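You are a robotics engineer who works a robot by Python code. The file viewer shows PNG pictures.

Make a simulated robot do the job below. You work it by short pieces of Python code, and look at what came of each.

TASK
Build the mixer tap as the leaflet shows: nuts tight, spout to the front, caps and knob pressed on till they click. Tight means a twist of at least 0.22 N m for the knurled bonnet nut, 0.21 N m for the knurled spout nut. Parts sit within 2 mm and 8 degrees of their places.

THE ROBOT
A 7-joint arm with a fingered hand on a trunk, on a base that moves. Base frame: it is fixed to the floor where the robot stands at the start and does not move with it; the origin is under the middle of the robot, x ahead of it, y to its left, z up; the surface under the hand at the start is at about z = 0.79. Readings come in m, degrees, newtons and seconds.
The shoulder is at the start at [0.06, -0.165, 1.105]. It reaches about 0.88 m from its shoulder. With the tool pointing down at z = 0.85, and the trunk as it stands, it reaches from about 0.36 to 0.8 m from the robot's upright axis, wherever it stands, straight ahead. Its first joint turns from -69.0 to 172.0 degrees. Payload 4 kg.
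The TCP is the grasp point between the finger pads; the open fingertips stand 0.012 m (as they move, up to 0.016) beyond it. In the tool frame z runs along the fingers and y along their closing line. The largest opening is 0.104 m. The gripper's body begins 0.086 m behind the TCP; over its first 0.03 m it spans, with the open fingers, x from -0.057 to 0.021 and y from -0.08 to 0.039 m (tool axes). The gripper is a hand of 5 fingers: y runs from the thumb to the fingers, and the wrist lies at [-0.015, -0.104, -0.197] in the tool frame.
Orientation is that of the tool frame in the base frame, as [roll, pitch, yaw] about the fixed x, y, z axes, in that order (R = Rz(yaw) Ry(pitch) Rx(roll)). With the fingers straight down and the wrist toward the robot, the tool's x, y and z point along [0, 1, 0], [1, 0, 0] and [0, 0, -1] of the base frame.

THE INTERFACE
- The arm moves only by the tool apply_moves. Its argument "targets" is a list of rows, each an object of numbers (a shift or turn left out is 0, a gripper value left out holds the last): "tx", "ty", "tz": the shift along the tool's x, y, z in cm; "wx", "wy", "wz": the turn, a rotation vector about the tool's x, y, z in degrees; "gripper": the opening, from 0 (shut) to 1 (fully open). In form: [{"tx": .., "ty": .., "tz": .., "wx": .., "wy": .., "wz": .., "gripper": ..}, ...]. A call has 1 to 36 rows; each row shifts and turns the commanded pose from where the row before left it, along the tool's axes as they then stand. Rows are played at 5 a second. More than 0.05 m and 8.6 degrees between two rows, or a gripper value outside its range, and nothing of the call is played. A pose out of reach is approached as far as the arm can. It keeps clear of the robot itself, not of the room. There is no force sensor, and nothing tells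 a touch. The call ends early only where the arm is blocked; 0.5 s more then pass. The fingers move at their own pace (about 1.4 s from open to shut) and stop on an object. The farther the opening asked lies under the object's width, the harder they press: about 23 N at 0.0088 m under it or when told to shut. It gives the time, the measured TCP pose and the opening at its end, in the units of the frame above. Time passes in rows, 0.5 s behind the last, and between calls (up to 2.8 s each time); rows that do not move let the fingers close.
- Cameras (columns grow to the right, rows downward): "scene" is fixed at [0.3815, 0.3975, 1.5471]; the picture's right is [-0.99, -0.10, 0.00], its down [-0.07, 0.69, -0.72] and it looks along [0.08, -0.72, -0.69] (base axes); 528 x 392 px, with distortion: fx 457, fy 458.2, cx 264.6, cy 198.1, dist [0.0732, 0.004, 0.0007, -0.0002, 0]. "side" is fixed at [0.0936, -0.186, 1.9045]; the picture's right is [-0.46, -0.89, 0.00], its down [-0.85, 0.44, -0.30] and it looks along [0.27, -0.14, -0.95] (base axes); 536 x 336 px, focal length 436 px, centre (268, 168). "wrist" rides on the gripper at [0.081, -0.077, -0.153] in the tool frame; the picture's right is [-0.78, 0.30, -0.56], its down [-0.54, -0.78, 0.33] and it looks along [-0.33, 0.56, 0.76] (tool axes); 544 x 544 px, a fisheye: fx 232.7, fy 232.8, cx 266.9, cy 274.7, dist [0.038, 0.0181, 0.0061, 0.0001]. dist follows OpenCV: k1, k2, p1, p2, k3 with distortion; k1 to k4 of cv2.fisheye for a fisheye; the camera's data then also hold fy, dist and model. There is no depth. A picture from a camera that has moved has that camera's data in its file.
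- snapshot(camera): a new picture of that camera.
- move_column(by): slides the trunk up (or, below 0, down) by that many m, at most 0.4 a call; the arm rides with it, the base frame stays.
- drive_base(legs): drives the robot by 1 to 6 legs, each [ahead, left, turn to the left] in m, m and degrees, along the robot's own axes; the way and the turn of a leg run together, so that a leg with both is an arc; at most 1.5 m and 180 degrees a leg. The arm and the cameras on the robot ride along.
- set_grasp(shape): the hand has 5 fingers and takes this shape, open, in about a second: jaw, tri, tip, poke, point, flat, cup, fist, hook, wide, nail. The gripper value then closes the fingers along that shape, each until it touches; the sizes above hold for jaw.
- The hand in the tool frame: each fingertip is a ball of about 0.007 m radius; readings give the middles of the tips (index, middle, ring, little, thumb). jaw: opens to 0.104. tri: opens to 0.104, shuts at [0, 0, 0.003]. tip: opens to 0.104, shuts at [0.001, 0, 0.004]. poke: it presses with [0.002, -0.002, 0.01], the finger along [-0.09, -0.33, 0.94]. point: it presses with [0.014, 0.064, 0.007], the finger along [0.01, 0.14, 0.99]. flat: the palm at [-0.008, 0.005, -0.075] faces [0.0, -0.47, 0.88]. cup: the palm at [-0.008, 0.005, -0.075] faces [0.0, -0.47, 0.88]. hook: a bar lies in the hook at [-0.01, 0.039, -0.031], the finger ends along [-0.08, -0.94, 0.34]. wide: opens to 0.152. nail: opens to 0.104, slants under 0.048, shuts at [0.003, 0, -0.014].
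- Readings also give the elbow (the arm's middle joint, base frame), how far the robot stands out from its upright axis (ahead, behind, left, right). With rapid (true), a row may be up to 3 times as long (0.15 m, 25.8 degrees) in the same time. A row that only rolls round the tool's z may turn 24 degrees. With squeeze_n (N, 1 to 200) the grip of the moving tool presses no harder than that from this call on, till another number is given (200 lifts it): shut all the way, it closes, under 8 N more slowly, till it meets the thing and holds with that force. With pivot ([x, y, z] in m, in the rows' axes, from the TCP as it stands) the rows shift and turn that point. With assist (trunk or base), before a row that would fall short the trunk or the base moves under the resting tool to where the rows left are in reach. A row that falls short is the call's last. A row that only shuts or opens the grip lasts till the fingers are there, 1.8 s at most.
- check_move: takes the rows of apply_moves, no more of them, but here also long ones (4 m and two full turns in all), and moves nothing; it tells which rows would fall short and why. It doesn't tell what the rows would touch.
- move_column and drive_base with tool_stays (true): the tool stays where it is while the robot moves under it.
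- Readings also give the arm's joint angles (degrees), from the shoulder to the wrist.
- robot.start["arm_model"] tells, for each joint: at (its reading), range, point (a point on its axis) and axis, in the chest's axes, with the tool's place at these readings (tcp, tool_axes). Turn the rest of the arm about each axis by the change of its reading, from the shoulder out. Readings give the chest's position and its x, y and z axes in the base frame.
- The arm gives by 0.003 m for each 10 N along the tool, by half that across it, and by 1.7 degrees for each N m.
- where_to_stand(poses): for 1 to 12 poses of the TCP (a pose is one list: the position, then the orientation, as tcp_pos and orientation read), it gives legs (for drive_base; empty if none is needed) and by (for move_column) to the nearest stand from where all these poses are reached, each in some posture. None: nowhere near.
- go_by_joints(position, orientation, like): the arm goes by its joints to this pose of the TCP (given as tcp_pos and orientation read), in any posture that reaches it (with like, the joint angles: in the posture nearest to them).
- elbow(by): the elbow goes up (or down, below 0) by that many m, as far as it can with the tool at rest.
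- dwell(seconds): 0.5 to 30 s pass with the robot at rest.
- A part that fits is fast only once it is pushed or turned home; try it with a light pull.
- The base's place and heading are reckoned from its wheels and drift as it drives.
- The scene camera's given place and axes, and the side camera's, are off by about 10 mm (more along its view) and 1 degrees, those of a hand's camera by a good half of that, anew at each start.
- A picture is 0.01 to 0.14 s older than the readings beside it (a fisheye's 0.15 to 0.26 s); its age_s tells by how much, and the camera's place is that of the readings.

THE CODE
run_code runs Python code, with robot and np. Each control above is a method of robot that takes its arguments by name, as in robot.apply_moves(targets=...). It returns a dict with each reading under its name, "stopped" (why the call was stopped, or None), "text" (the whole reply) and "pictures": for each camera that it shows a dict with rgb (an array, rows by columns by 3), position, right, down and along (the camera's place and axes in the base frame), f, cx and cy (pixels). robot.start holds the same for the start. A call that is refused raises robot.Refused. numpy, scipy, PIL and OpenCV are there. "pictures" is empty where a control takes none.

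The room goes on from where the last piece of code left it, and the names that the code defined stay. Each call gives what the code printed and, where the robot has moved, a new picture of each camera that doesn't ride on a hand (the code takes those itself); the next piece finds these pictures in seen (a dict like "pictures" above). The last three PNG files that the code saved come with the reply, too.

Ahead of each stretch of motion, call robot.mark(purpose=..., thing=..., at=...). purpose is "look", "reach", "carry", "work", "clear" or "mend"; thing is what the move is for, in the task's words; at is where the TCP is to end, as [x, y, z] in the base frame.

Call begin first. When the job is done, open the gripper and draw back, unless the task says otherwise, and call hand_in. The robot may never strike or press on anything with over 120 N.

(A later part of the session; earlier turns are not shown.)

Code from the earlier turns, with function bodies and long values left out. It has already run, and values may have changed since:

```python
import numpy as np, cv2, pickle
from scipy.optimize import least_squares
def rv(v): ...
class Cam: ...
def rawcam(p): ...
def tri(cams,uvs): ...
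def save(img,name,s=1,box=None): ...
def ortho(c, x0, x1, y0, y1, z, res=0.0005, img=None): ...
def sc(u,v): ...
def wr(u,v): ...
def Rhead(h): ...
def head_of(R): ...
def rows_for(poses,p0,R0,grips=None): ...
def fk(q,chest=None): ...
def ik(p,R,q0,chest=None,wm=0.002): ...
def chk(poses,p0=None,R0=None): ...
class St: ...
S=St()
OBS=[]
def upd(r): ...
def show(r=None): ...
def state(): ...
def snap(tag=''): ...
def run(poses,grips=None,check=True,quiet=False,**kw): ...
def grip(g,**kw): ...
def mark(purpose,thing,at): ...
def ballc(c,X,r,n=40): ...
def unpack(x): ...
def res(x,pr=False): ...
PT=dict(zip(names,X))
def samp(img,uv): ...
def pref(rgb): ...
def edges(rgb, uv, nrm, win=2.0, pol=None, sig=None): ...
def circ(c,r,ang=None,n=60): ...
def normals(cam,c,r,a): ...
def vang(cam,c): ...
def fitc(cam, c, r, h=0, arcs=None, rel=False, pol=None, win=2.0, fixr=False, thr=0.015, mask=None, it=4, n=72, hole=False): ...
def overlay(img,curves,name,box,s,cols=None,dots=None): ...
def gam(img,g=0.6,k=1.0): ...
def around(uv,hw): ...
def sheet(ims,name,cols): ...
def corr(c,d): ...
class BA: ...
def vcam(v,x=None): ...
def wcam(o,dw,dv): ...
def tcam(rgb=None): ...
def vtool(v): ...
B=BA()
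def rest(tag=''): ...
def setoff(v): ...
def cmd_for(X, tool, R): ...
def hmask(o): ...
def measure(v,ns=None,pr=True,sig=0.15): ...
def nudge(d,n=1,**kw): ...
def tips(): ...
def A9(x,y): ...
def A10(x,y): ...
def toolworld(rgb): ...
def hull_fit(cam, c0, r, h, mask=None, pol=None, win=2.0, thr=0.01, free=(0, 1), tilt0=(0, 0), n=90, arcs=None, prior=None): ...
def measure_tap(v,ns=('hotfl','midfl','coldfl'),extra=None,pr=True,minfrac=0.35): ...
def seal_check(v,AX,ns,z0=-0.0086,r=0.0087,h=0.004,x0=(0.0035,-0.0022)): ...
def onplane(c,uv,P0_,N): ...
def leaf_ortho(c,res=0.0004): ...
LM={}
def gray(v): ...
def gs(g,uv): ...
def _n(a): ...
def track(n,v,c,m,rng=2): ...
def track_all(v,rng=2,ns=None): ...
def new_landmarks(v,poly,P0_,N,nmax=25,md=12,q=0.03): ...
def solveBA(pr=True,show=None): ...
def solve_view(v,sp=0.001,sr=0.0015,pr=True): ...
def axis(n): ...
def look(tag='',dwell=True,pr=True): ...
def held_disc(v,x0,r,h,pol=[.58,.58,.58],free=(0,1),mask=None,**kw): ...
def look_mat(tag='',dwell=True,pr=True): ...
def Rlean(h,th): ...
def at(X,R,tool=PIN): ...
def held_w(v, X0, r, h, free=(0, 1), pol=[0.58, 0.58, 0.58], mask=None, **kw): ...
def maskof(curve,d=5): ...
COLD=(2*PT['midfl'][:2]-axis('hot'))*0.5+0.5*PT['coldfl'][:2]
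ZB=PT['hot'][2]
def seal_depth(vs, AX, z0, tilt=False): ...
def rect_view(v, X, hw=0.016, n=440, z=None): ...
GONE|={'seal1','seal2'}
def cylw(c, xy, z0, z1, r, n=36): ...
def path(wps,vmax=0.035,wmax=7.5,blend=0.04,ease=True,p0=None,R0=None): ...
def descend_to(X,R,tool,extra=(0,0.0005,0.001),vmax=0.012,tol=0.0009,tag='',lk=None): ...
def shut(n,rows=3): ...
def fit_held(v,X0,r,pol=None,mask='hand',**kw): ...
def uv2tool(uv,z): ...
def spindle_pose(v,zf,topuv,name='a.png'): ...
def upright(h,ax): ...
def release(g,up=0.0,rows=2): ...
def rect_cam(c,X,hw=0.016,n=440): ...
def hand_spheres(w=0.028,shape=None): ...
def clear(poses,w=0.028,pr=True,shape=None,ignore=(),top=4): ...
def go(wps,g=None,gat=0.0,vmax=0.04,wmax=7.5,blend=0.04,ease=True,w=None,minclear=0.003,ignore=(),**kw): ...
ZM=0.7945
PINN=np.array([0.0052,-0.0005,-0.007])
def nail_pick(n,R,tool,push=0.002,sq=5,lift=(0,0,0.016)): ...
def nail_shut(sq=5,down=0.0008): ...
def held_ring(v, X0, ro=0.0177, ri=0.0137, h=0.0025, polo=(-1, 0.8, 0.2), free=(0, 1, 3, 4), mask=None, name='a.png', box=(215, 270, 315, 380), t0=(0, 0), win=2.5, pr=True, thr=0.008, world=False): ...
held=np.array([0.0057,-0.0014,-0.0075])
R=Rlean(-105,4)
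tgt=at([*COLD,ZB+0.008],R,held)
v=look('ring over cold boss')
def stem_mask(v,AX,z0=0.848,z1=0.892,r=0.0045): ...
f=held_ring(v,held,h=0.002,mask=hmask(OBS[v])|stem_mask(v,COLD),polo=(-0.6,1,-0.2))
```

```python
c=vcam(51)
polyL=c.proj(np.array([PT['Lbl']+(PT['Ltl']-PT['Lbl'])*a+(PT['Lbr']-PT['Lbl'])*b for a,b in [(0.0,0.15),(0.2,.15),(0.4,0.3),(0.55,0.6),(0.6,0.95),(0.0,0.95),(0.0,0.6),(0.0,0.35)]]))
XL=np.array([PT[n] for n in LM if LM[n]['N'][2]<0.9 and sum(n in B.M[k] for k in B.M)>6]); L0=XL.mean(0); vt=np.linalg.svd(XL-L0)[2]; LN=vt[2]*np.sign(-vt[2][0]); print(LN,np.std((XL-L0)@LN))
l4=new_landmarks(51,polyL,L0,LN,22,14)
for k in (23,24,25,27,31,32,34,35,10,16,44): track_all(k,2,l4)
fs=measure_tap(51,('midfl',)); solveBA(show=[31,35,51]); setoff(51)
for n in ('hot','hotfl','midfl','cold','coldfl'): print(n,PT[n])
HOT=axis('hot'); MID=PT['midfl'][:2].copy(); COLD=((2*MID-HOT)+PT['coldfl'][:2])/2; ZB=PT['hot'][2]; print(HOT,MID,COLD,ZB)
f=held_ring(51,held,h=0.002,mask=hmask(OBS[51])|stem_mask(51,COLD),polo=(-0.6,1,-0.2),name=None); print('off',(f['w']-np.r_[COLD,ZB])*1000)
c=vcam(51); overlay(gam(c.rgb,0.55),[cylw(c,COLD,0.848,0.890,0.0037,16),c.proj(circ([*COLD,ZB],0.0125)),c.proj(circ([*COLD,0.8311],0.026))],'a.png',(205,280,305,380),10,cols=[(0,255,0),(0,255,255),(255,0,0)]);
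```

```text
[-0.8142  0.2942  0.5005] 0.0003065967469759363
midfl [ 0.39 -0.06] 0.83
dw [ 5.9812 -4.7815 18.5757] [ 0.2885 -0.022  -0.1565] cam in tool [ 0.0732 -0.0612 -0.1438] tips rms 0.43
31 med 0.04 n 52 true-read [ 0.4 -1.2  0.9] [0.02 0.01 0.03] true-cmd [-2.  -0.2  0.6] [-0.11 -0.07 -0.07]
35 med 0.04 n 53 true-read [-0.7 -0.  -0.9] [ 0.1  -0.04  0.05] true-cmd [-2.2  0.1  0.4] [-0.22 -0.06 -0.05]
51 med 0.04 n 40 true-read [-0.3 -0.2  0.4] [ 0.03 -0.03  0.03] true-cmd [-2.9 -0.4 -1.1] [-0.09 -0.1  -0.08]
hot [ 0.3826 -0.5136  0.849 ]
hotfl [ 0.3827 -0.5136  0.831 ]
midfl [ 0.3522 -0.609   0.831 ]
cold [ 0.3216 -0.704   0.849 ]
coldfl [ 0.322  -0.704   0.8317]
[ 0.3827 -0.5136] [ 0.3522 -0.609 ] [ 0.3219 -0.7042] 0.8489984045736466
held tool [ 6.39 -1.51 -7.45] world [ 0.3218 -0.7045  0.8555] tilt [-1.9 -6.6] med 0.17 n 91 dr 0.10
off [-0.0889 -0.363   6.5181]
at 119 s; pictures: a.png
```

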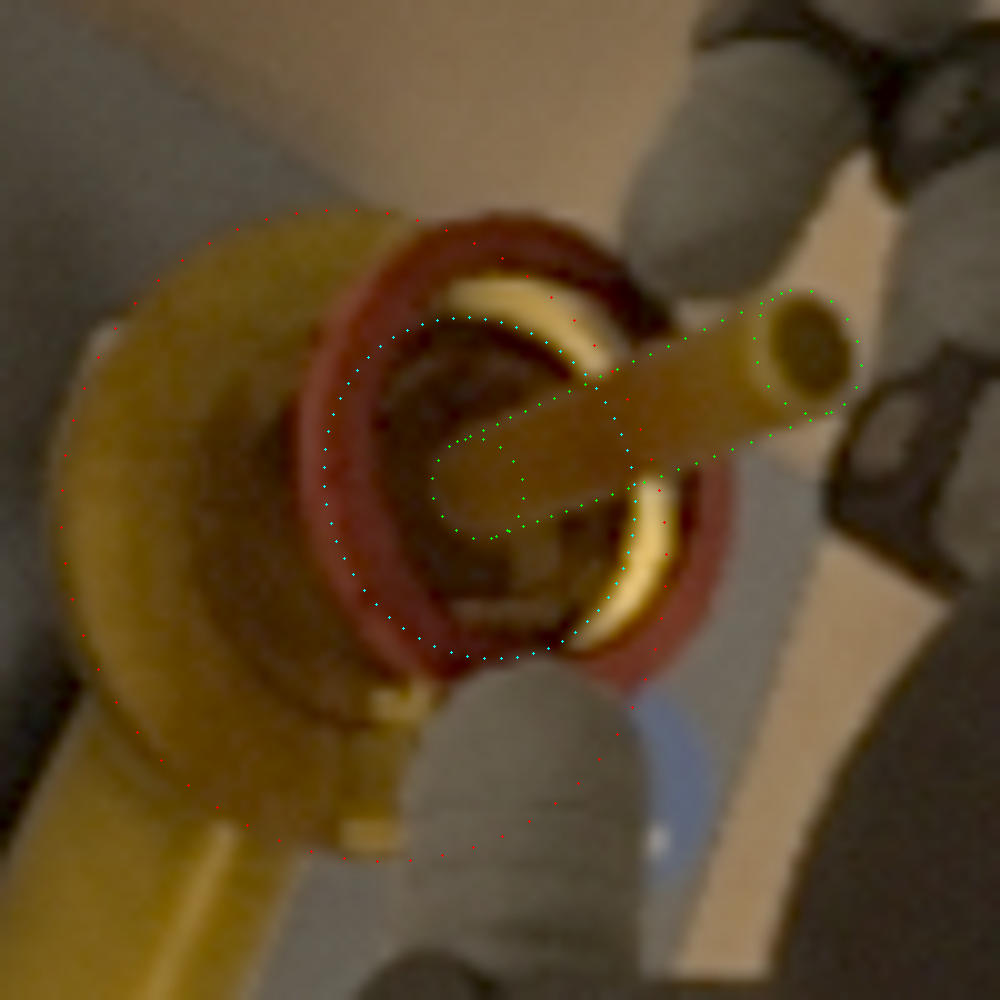

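```python
held=f['t']
nudge([0.1,0.3,-11],4); v=look('ring on boss'); show()
f=held_ring(v,held,h=0.002,mask=hmask(OBS[v])|stem_mask(v,COLD)|stem_mask(v,COLD,0.845,ZB,0.013),polo=(-0.6,1,-0.2),ri=0); print('off',(f['w']-np.r_[COLD,ZB])*1000)
```

```text
t 120.4 tcp [ 0.3168 -0.7044  0.8385] head -105.1 err mm [-2.  -0.6  0.8] deg [-0.12 -0.07 -0.11] w 0.0275 stop None
obs 52 ring on boss
view 52 n 34 med 0.06 true-read [ 0.33  0.15 -0.45] [ 0.13 -0.07  0.03] true-cmd [-1.74 -0.47  0.33] {}
t 120.9 tcp [ 0.3167 -0.7044  0.8385] head -105.1 err mm [-2.1 -0.6  0.8] deg [-0.22 -0.04 -0.11] w 0.0275 stop None
held tool [ 6.35 -1.49 -7.45] world [ 0.323  -0.7043  0.8459] tilt [-0.9 -1.1] med 0.21 n 46 dr -0.02
off [ 1.1192 -0.1545 -3.0574]
at 121 s; pictures: scene, side, a.png
```

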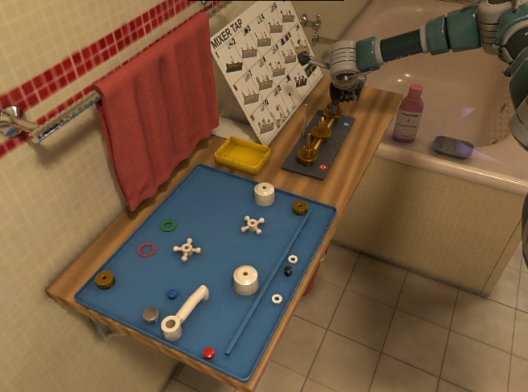

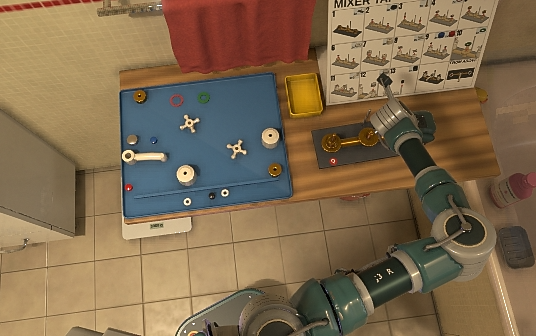

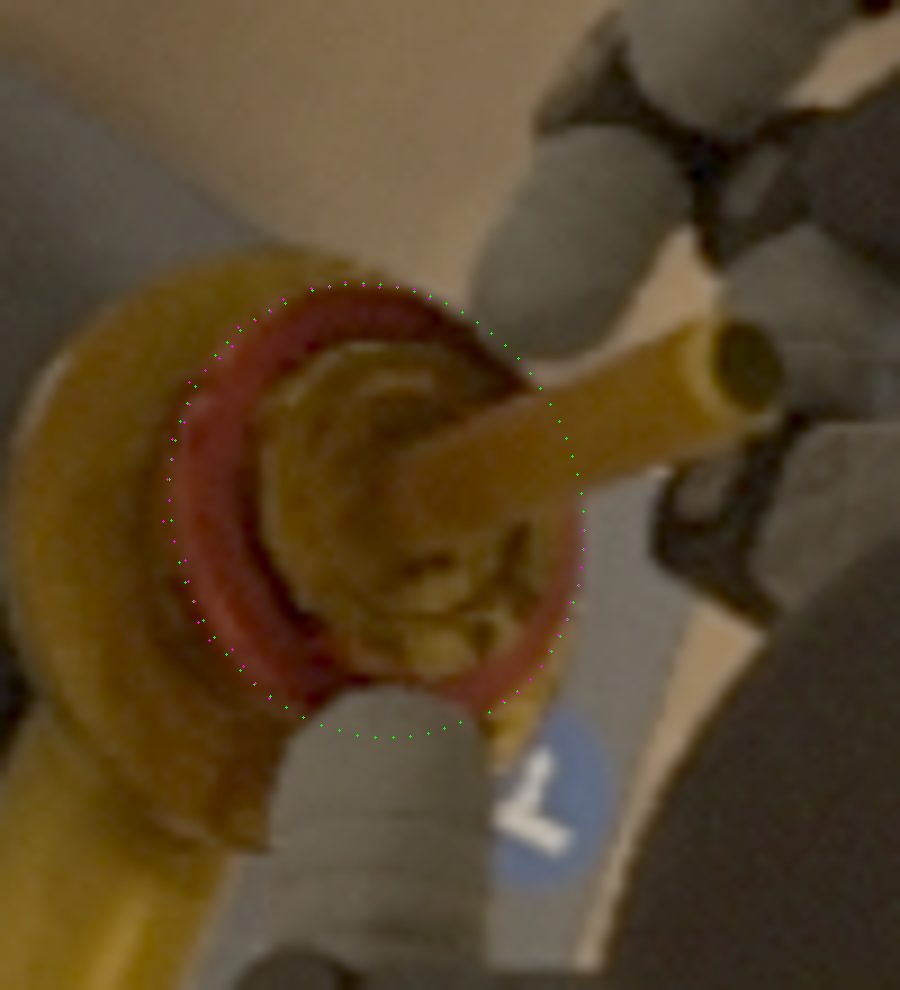

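```python
nudge([-0.8,0.1,-8.3],3); v=look('ring on step',pr=False); p,Rv=vtool(v); print('off',(p+Rv@held-np.r_[COLD,0.8352])*1000)
mark('clear','red ring',S.p+[0,0,0.075])
release(0.42,0,2)
go([(S.p+[0,0,0.062],R,0.022),(S.p+[0.004,0.012,0.085],R)],ignore=('coldsp','coldfl'),blend=0.01)
v=look('cold ring placed')
vc=rect_view(v,np.r_[COLD,0.85],0.04,800)
overlay(gam(vc.rgb,0.7),[cylw(vc,COLD,0.848,0.890,0.0037,16),cylw(vc,COLD,0.8352,0.8372,0.0177)],'a.png',(0,0,800,800),1.2);
```

```text
t 121.8 tcp [ 0.3166 -0.703   0.8301] head -105.0 err mm [-1.4  0.7  0.7] deg [-0.22 -0.04 -0.01] w 0.0281 stop None
obs 53 ring on step
off [0.8168 0.6594 2.8212]
t 123.8 tcp [ 0.3159 -0.7024  0.828 ] head -105.0 err mm [-2.1  1.3 -1.4] deg [-0.12 -0.07 -0.01] w 0.043 stop None
t 125.5 tcp [ 0.3188 -0.6903  0.9174] head -105.0 err mm [-3.2  1.4  3. ] deg [-0.27 -0.24 -0.01] w 0.043 stop None
obs 54 cold ring placed
view 54 n 56 med 0.04 true-read [ 0.13 -1.01 -1.47] [0.07 0.1  0.04] true-cmd [-3.05  0.38  1.41] {}
at 126 s; pictures: scene, side, a.png
```

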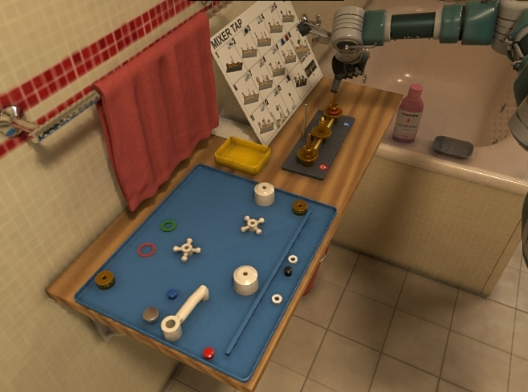

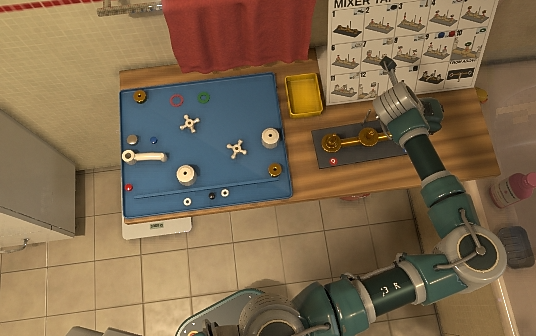

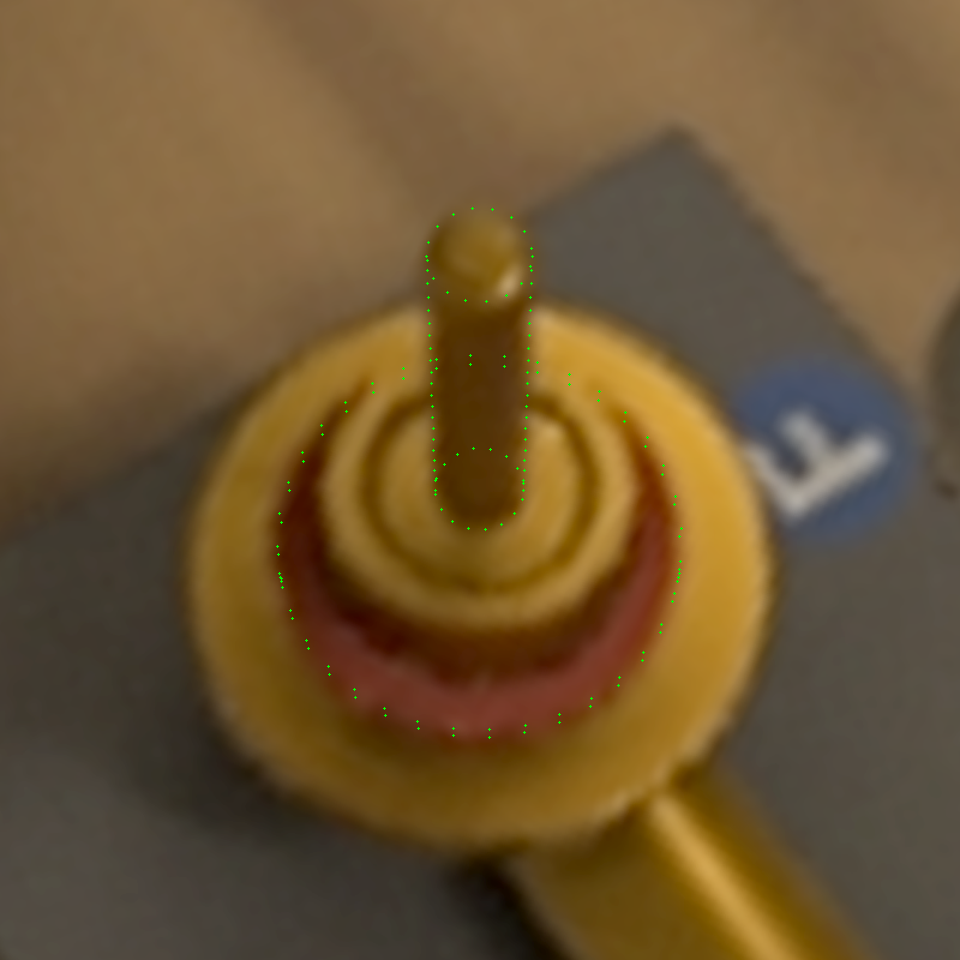

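```python
S.off=np.array([-0.0026,0.0008,0.0]); S.offR=np.eye(3)
for h in (-70,-78,-85):
    Q=Rlean(h,4); t=at([*PT['ring1'][:2],ZM],Q,PINN); print(h,clear([(t,Q),(t+[0,0,0.016],Q),(t+[-0.01,0,0.04],Q)],0.046,pr=False,top=2),chk([(t+[-0.05,0,0.08],Q),(t,Q)],S.p,S.R)[:40])
R=Rlean(-80,4); tgt=at([*PT['ring1'][:2],ZM],R,PINN); mark('reach','red ring',tgt)
go([([0.35,-0.59,0.93],Rlean(-102,4)),([0.50,-0.36,0.91],Rlean(-90,4)),(tgt+[-0.03,0,0.06],R),(tgt+[0,0,0.016],R,0.018)],g=0.45,w=0.047)
v=look_mat('above ring1'); state()
p,Rv=vtool(v); print('ring in tool',Rv.T@(PT['ring1']-p)*1000)
f=held_ring(v,np.r_[PT['ring1'][:2],ZM+0.001],h=0.002,world=True,free=(0,1),name=None)
save(gam(OBS[v]['pic']['rgb'],0.7),'a.png',2.2)
```

```text
-70 {'towel': (0.0062, 'k1'), 'cross1': (0.0177, 'l')} every row is in reach
-78 {'towel': (0.0099, 'k1'), 'cross1': (0.0166, 'l')} every row is in reach
-85 {'towel': (0.0136, 'k1'), 'cross1': (0.0149, 'l2')} every row is in reach
close: {'towel': (0.0112, 'k1')}
t 130.7 tcp [ 0.6983 -0.2068  0.8048] head -80.1 err mm [-1.8 -0.6  1.6] deg [ 0.15 -0.28 -0.09] w 0.0474 stop None
obs 55 above ring1
view 55 n 2 med 0.08 true-read [-0.82  0.38 -0.55] [ 0.01  0.01 -0.21] true-cmd [-2.43 -0.24  1.4 ] {'ring1': [0.1, 0.2], 'nutA': [-0.0, -0.1]}
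t 131.2 tcp [ 0.6985 -0.2068  0.8051] head -80.1 err mm [-1.6 -0.6  1.9] deg [ 0.15 -0.28 -0.09] w 0.0474 stop None
  q [80.4, 16.5, -110.5, 48.1, -117.3, 80.5, -56.4] elbow [0.3866, -0.2458, 1.1282] tips [[0.0011, 0.0295, -0.014], [-0.0097, -0.0042, -0.0468], [-0.0261, -0.0069, -0.0545], [-0.036, -0.0079, -0.0626], [0.0013, -0.0309, -0.0139]] trunk [-0.682, 0.228]
ring in tool [ 4.1149 -1.5607  8.0941]
held tool [ 4.25 -1.26  9.4 ] world [ 0.7023 -0.2043  0.7955] tilt [0. 0.] med 0.18 n 139 dr -0.00
at 131 s; pictures: scene, side, a.png
```

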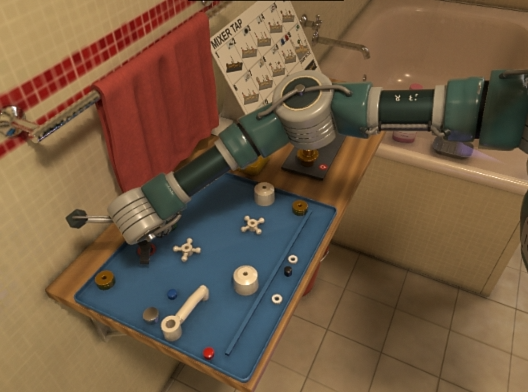

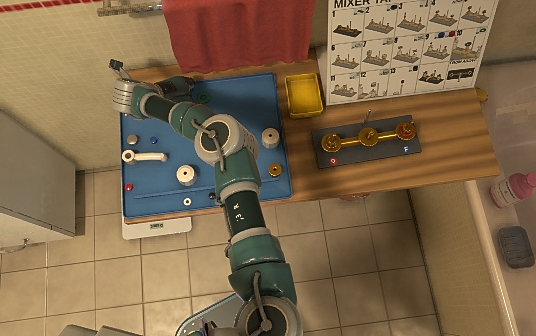

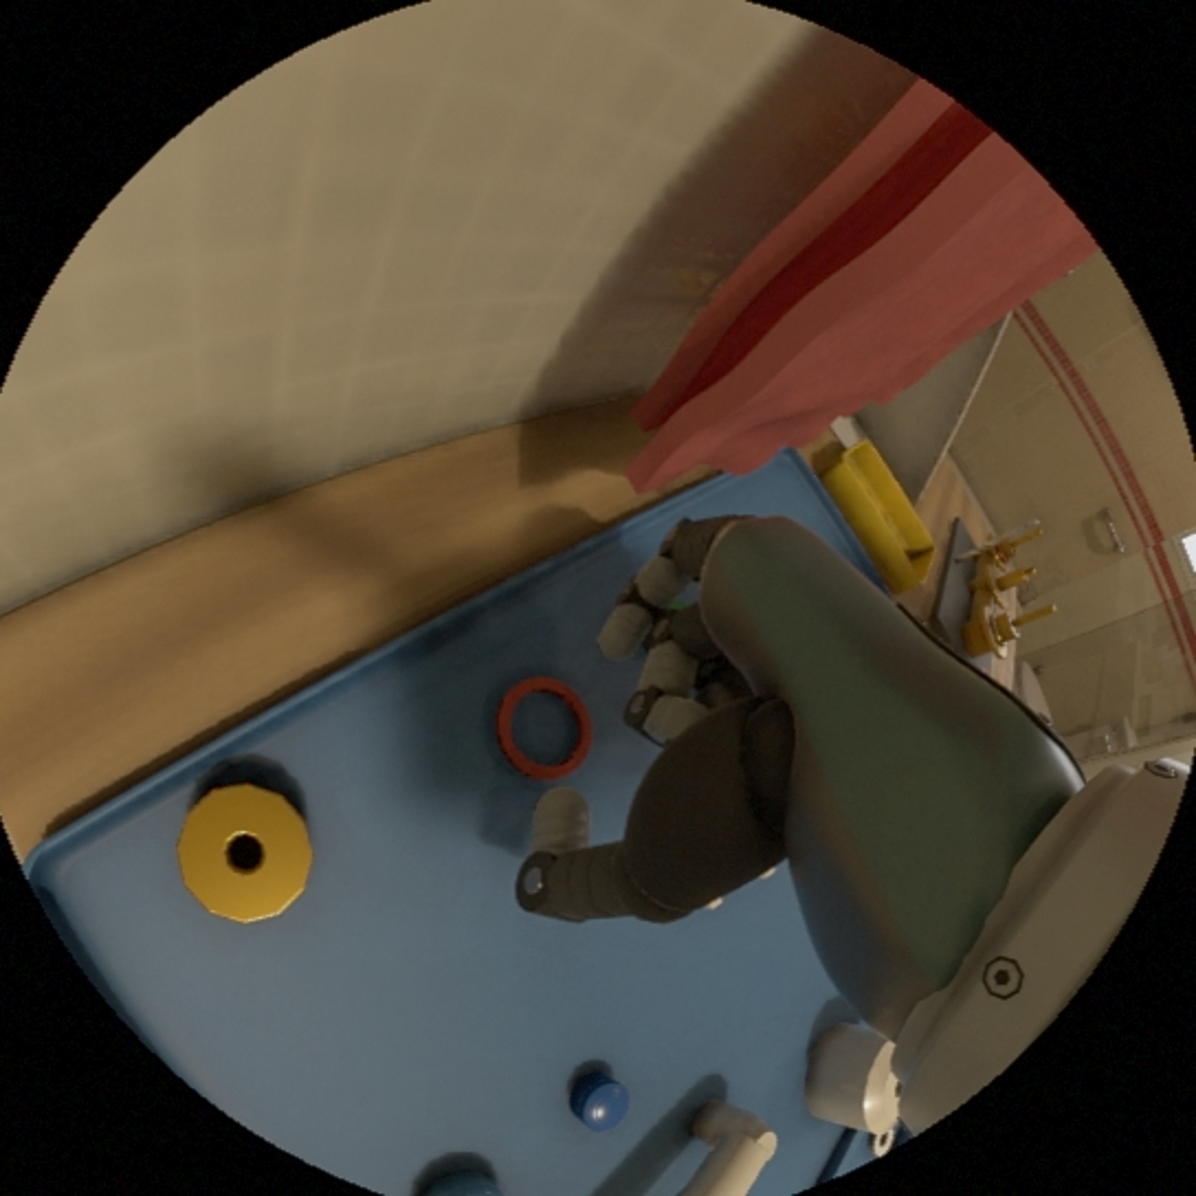

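```python
PT['ring1']=np.r_[f['w'][:2],PT['ring1'][2]]
v=nail_pick('ring1',R,PINN,push=0.0018)
f0=held_ring(v,np.r_[PT['ring1'][:2],ZM+0.001],h=0.002,world=True,free=(0,1,2),name=None)
nail_shut()
GONE.add('ring1'); mark('carry','red ring',[*HOT,0.83])
nudge([-4,0,20],3)
v=look_mat('ring1 lifted'); state()
f=held_ring(v,[0.0057,-0.0014,-0.0075],h=0.002)
```

```text
close: {'towel': (0.011, 'k1')}
t 132.3 tcp [ 0.6985 -0.2034  0.7873] head -80.1 err mm [-1.8  2.   3.4] deg [ 0.27 -0.36 -0.09] w 0.0463 stop None
obs 56 ring1 touch
part in tool [ 4.2791  1.7168 -6.4011] true-cmd [-1.9409  2.114   3.8678]
held tool [ 4.27  1.87 -7.59] world [ 0.7023 -0.2045  0.7957] tilt [0. 0.] med 0.23 n 136 dr 0.02
t 133.9 tcp [ 0.699  -0.2035  0.7868] head -80.1 err mm [-1.3  1.9  3.7] deg [ 0.27 -0.36 -0.09] w 0.0316 stop None
[[  1.9  21.9 -14.2]
 [  2.5 -24.8 -15.1]]
t 135.0 tcp [ 0.6952 -0.2051  0.8038] head -80.0 err mm [-1.1  0.3  0.7] deg [ 0.05 -0.3  -0.  ] w 0.0294 stop None
obs 57 ring1 lifted
view 57 n 1 med 0.00 true-read [-0.59 -0.29 -0.07] [-0.  0.  0.] true-cmd [-1.64 -0.13  0.6 ] {'nutA': [0.0, 0.0]}
t 135.5 tcp [ 0.6952 -0.2052  0.8038] head -80.0 err mm [-1.1  0.2  0.7] deg [ 0.03 -0.2  -0.  ] w 0.0294 stop None
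  q [80.5, 16.9, -110.7, 49.4, -117.5, 80.7, -55.5] elbow [0.3835, -0.2443, 1.1294] tips [[0.0018, 0.0215, -0.013], [-0.0087, -0.0039, -0.0548], [-0.0244, -0.0065, -0.0604], [-0.0365, -0.0075, -0.0675], [0.0023, -0.0238, -0.0147]] trunk [-0.682, 0.228]
held tool [ 4.87 -0.84 -7.56] world [ 0.6987 -0.2039  0.8116] tilt [ 1.8 -1.9] med 0.18 n 112 dr 0.27
at 136 s; pictures: scene, side, a.png
```

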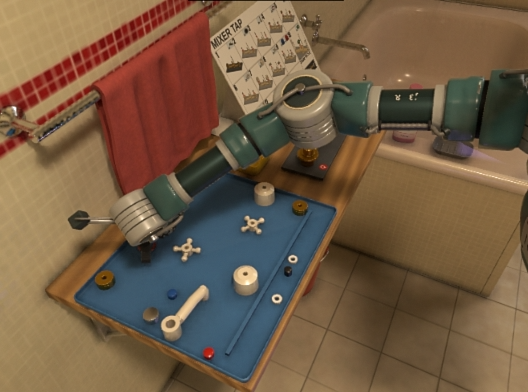

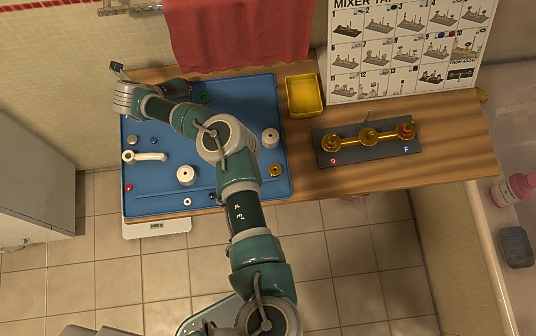

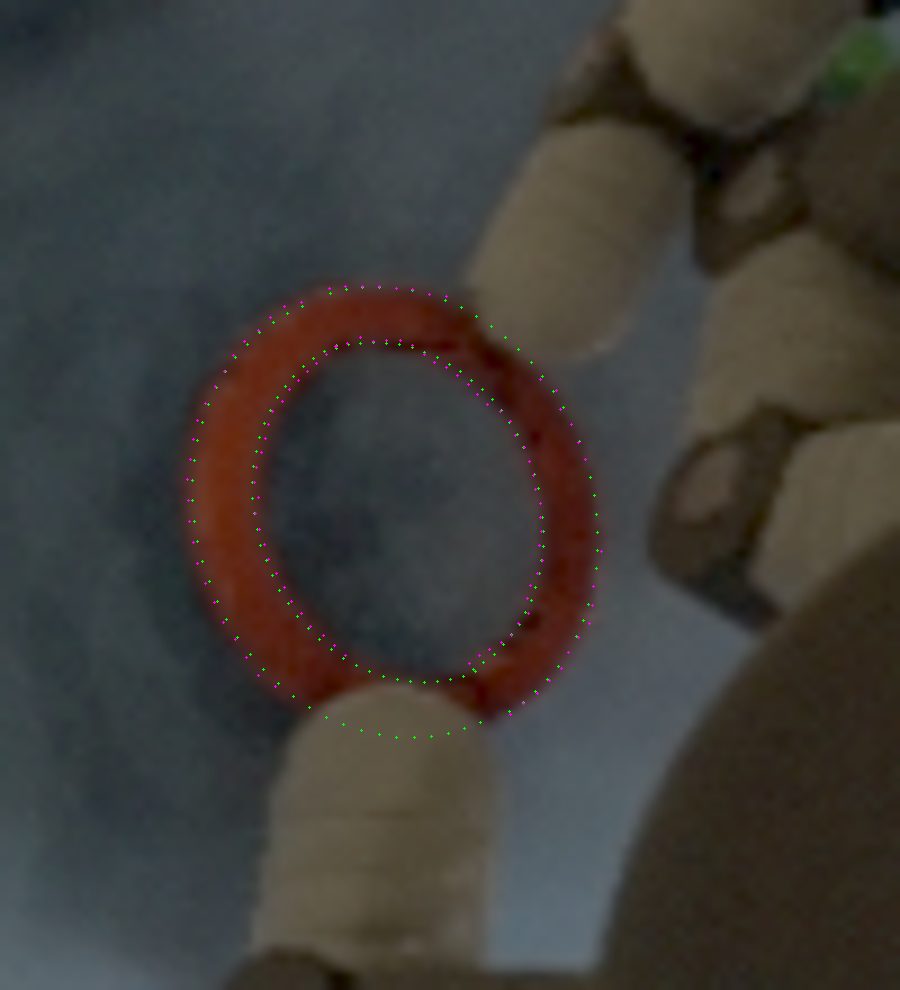

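```python
held=f['t']; R=Rlean(-105,5); S.off=np.array([-0.0025,0.0003,0.0]); S.offR=np.eye(3)
tgt=at([*HOT,ZB+0.008],R,held); mark('carry','red ring',tgt-[0,0,0.021])
go([(S.p+[-0.04,0,0.06],S.R,0.03),(at([*HOT+[0.012,0.015],0.922],R,held),R),(at([*HOT,0.897],R,held),R,0.015),(tgt,R,0.012)],ignore=('hotsp',),blend=0.025)
v=look('ring over hot boss'); show()
f=held_ring(v,held,h=0.002,mask=hmask(OBS[v])|stem_mask(v,HOT),polo=(-0.6,1,-0.2),name=None); print('off',(f['w']-np.r_[HOT,ZB])*1000)
c=vcam(v); overlay(gam(c.rgb,0.55),f['curves']+[cylw(c,HOT,0.848,0.890,0.0037,16),c.proj(circ([*HOT,ZB],0.0125))],'a.png',(205,280,305,380),10,cols=[(0,255,0)]*3+[(0,255,255),(255,0,0)]);
```

```text
t 139.8 tcp [ 0.3793 -0.5136  0.8481] head -104.8 err mm [-1.6  0.  -0.9] deg [-0.12 -0.07  0.19] w 0.0288 stop None
obs 58 ring over hot boss
view 58 n 61 med 0.03 true-read [-1.26  0.11  0.33] [ 0.01 -0.11 -0.08] true-cmd [-2.75  0.24 -0.22] {}
t 140.3 tcp [ 0.3794 -0.5135  0.8485] head -104.8 err mm [-1.5  0.1 -0.5] deg [-0.12 -0.07  0.19] w 0.0288 stop None
held tool [ 4.91 -1.37 -7.56] world [ 0.3826 -0.5131  0.8568] tilt [-0.2 -4.4] med 0.18 n 95 dr 0.06
off [-0.0994  0.4585  7.7973]
at 140 s; pictures: scene, side, a.png
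```

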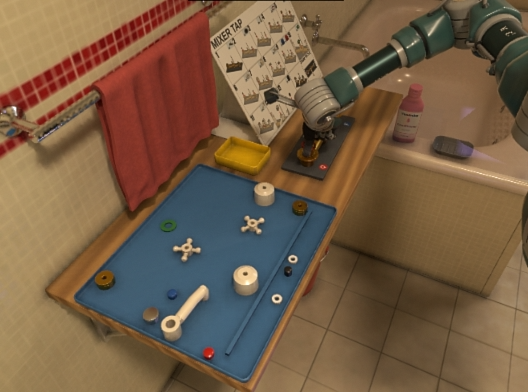

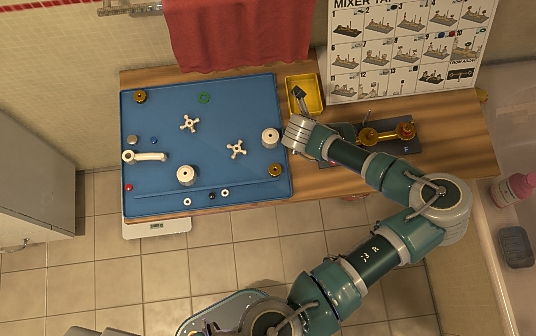

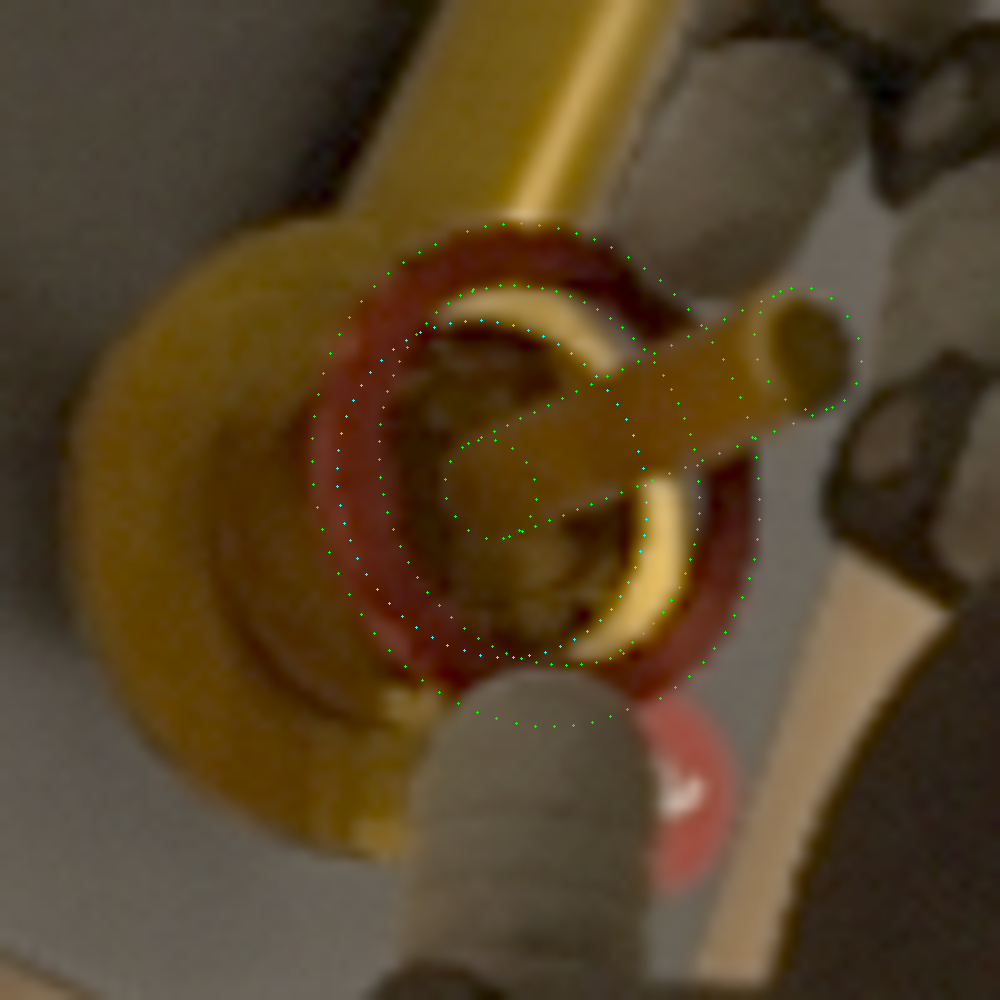

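```python
held=f['t']
nudge([-0.1,-0.5,-12],4); v=look('ring on hot boss'); show()
f=held_ring(v,held,h=0.002,mask=hmask(OBS[v])|stem_mask(v,HOT)|stem_mask(v,HOT,0.845,ZB,0.013),polo=(-0.6,1,-0.2),ri=0); print('off',(f['w']-np.r_[HOT,ZB])*1000)
```

```text
t 141.5 tcp [ 0.3783 -0.5128  0.8359] head -104.8 err mm [-2.5  1.3 -1.1] deg [-0.12 -0.07  0.19] w 0.0289 stop None
obs 59 ring on hot boss
view 59 n 59 med 0.04 true-read [ 0.13 -0.44  0.12] [ 0.02 -0.09 -0.1 ] true-cmd [-2.26  1.   -1.02] {}
t 142.0 tcp [ 0.3784 -0.5127  0.8359] head -104.8 err mm [-2.4  1.4 -1.1] deg [-0.12 -0.07  0.19] w 0.0289 stop None
held tool [ 5.33 -1.54 -7.52] world [ 0.3834 -0.5128  0.844 ] tilt [ -1.6 -12.2] med 0.17 n 42 dr 0.17
off [ 0.7446  0.7727 -5.0047]
at 142 s; pictures: scene, side, a.png
```

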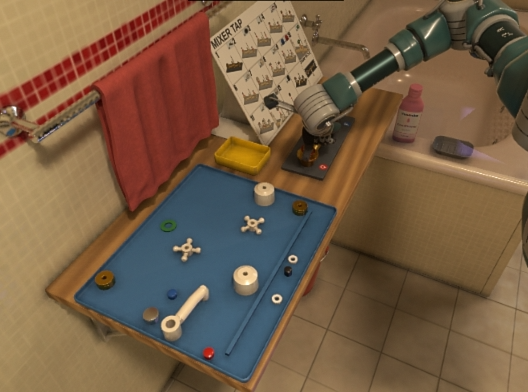

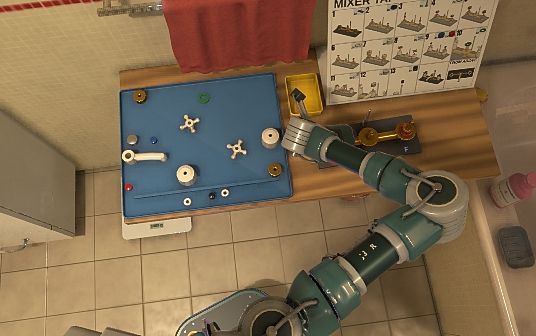

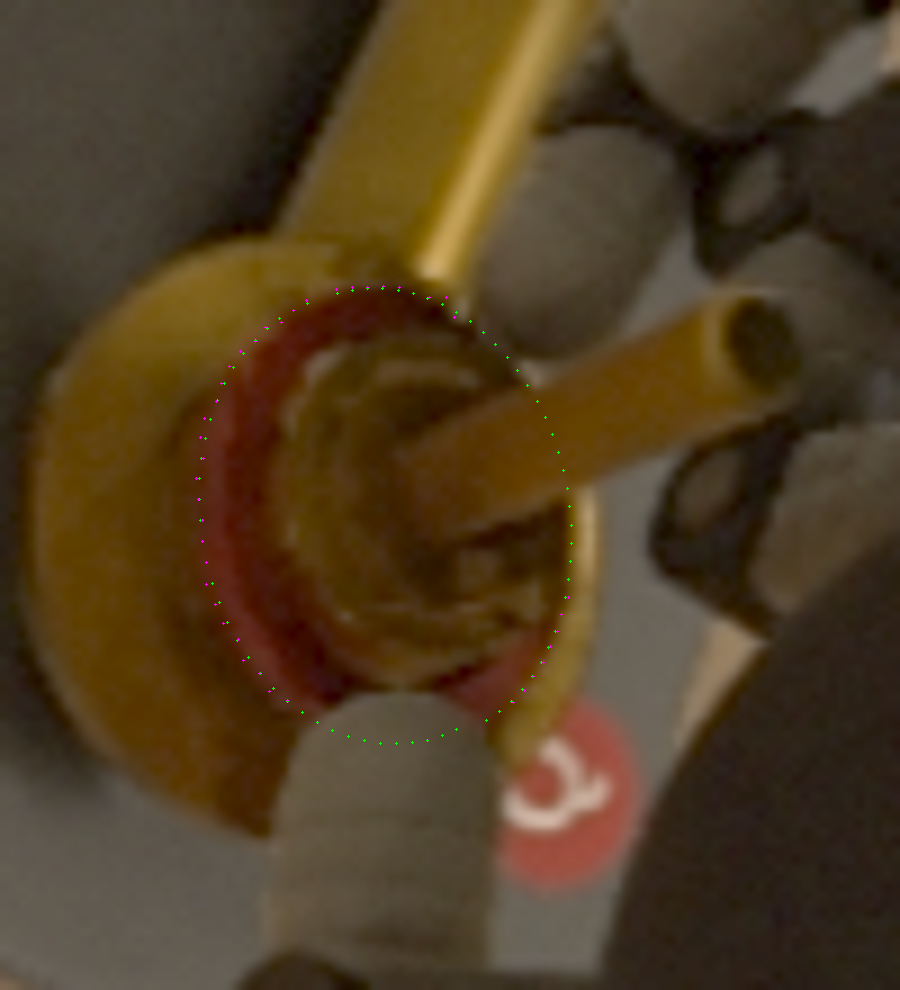

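```python
nudge([0.0,-0.6,-3.5],2); v=look('ring on hot boss 2'); show()
f=held_ring(v,f['t'],h=0.002,mask=hmask(OBS[v])|stem_mask(v,HOT)|stem_mask(v,HOT,0.845,ZB,0.013),polo=(-0.6,1,-0.2),ri=0,t0=(-2,-20)); print('off',(f['w']-np.r_[HOT,ZB])*1000)
```

```text
t 142.8 tcp [ 0.3782 -0.5128  0.8331] head -104.9 err mm [-2.6  1.9 -0.4] deg [-0.03 -0.1   0.1 ] w 0.0289 stop None
obs 60 ring on hot boss 2
view 60 n 61 med 0.04 true-read [ 0.55 -0.33 -0.36] [ 0.02 -0.09 -0.09] true-cmd [-1.94  1.51 -0.5 ] {}
t 143.3 tcp [ 0.3783 -0.5129  0.8334] head -104.8 err mm [-2.5  1.8 -0.1] deg [-0.12 -0.07  0.19] w 0.0289 stop None
held tool [ 5.35 -1.32 -7.52] world [ 0.3837 -0.5131  0.841 ] tilt [ -0.4 -10.5] med 0.12 n 38 dr 0.07
off [ 1.0376  0.4623 -7.9898]
at 143 s; pictures: scene, side, a.png
```

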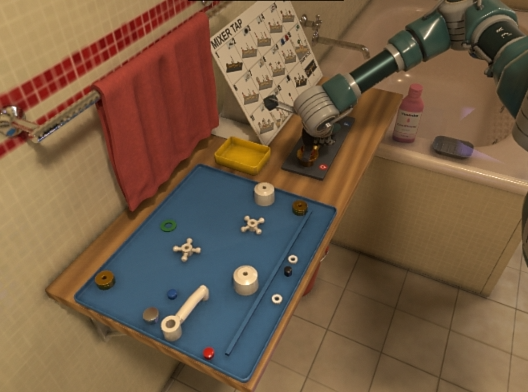

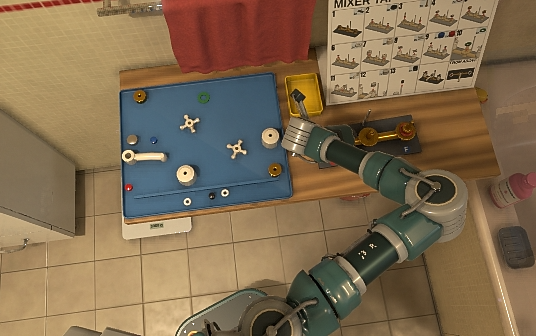

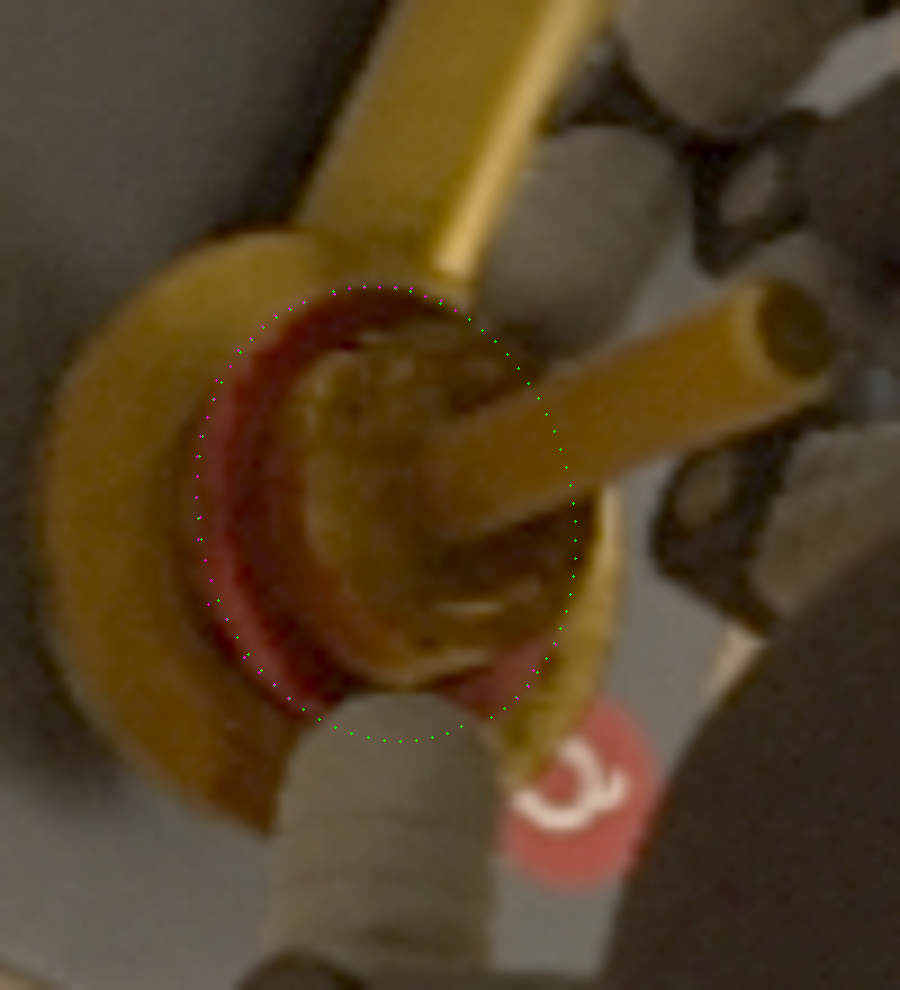

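```python
nudge([-0.3,-0.2,-3.3],2)
mark('clear','red ring',S.p+[0,0,0.085])
release(0.42,0,2)
go([(S.p+[0,0,0.062],R,0.022),(S.p+[0.002,0.012,0.085],Rlean(-105,2))],ignore=('hotsp','hotfl'),blend=0.01)
v=look('hot ring placed')
vc=rect_view(v,np.r_[HOT,0.85],0.04,800)
overlay(gam(vc.rgb,0.7),[cylw(vc,HOT,0.848,0.890,0.0037,16),cylw(vc,HOT,0.8352,0.8372,0.0177)],'a.png',(0,0,800,800),1.2);
ims=[]
for k,n in [(5,'nutB'),(8,'nutB'),(9,'nutB'),(55,'nutA'),(10,'nutB'),(28,'nutB')]:
    vc=rect_view(k,PT[n]-[0,0,0.007],0.027,540); ims.append(overlay(gam(vc.rgb,0.6),[cylw(vc,PT[n],ZM,PT[n][2],0.0175),vc.proj(circ(PT[n],0.0045,n=20))],None,(0,0,540,540),1))
sheet(ims,'b.png',3); print(PT['nutA'],PT['nutB'])
```

```text
t 144.2 tcp [ 0.3785 -0.5139  0.8305] head -104.8 err mm [-2.   1.   0.3] deg [-0.12 -0.07  0.19] w 0.0288 stop None
t 145.5 tcp [ 0.3785 -0.5139  0.8303] head -104.8 err mm [-2.   1.   0.1] deg [-0.12 -0.07  0.19] w 0.0426 stop None
t 147.2 tcp [ 0.3782 -0.5022  0.9145] head -104.9 err mm [-4.3  0.7 -0.7] deg [-0.05 -0.19  0.1 ] w 0.0426 stop None
obs 61 hot ring placed
view 61 n 69 med 0.04 true-read [ 0.87  0.2  -0.13] [0.02 0.06 0.07] true-cmd [-3.51  0.53 -0.67] {}
[ 0.7556 -0.1183  0.8095] [ 0.3926 -0.3517  0.8103]
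at 148 s; pictures: scene, side, a.png, b.png
```

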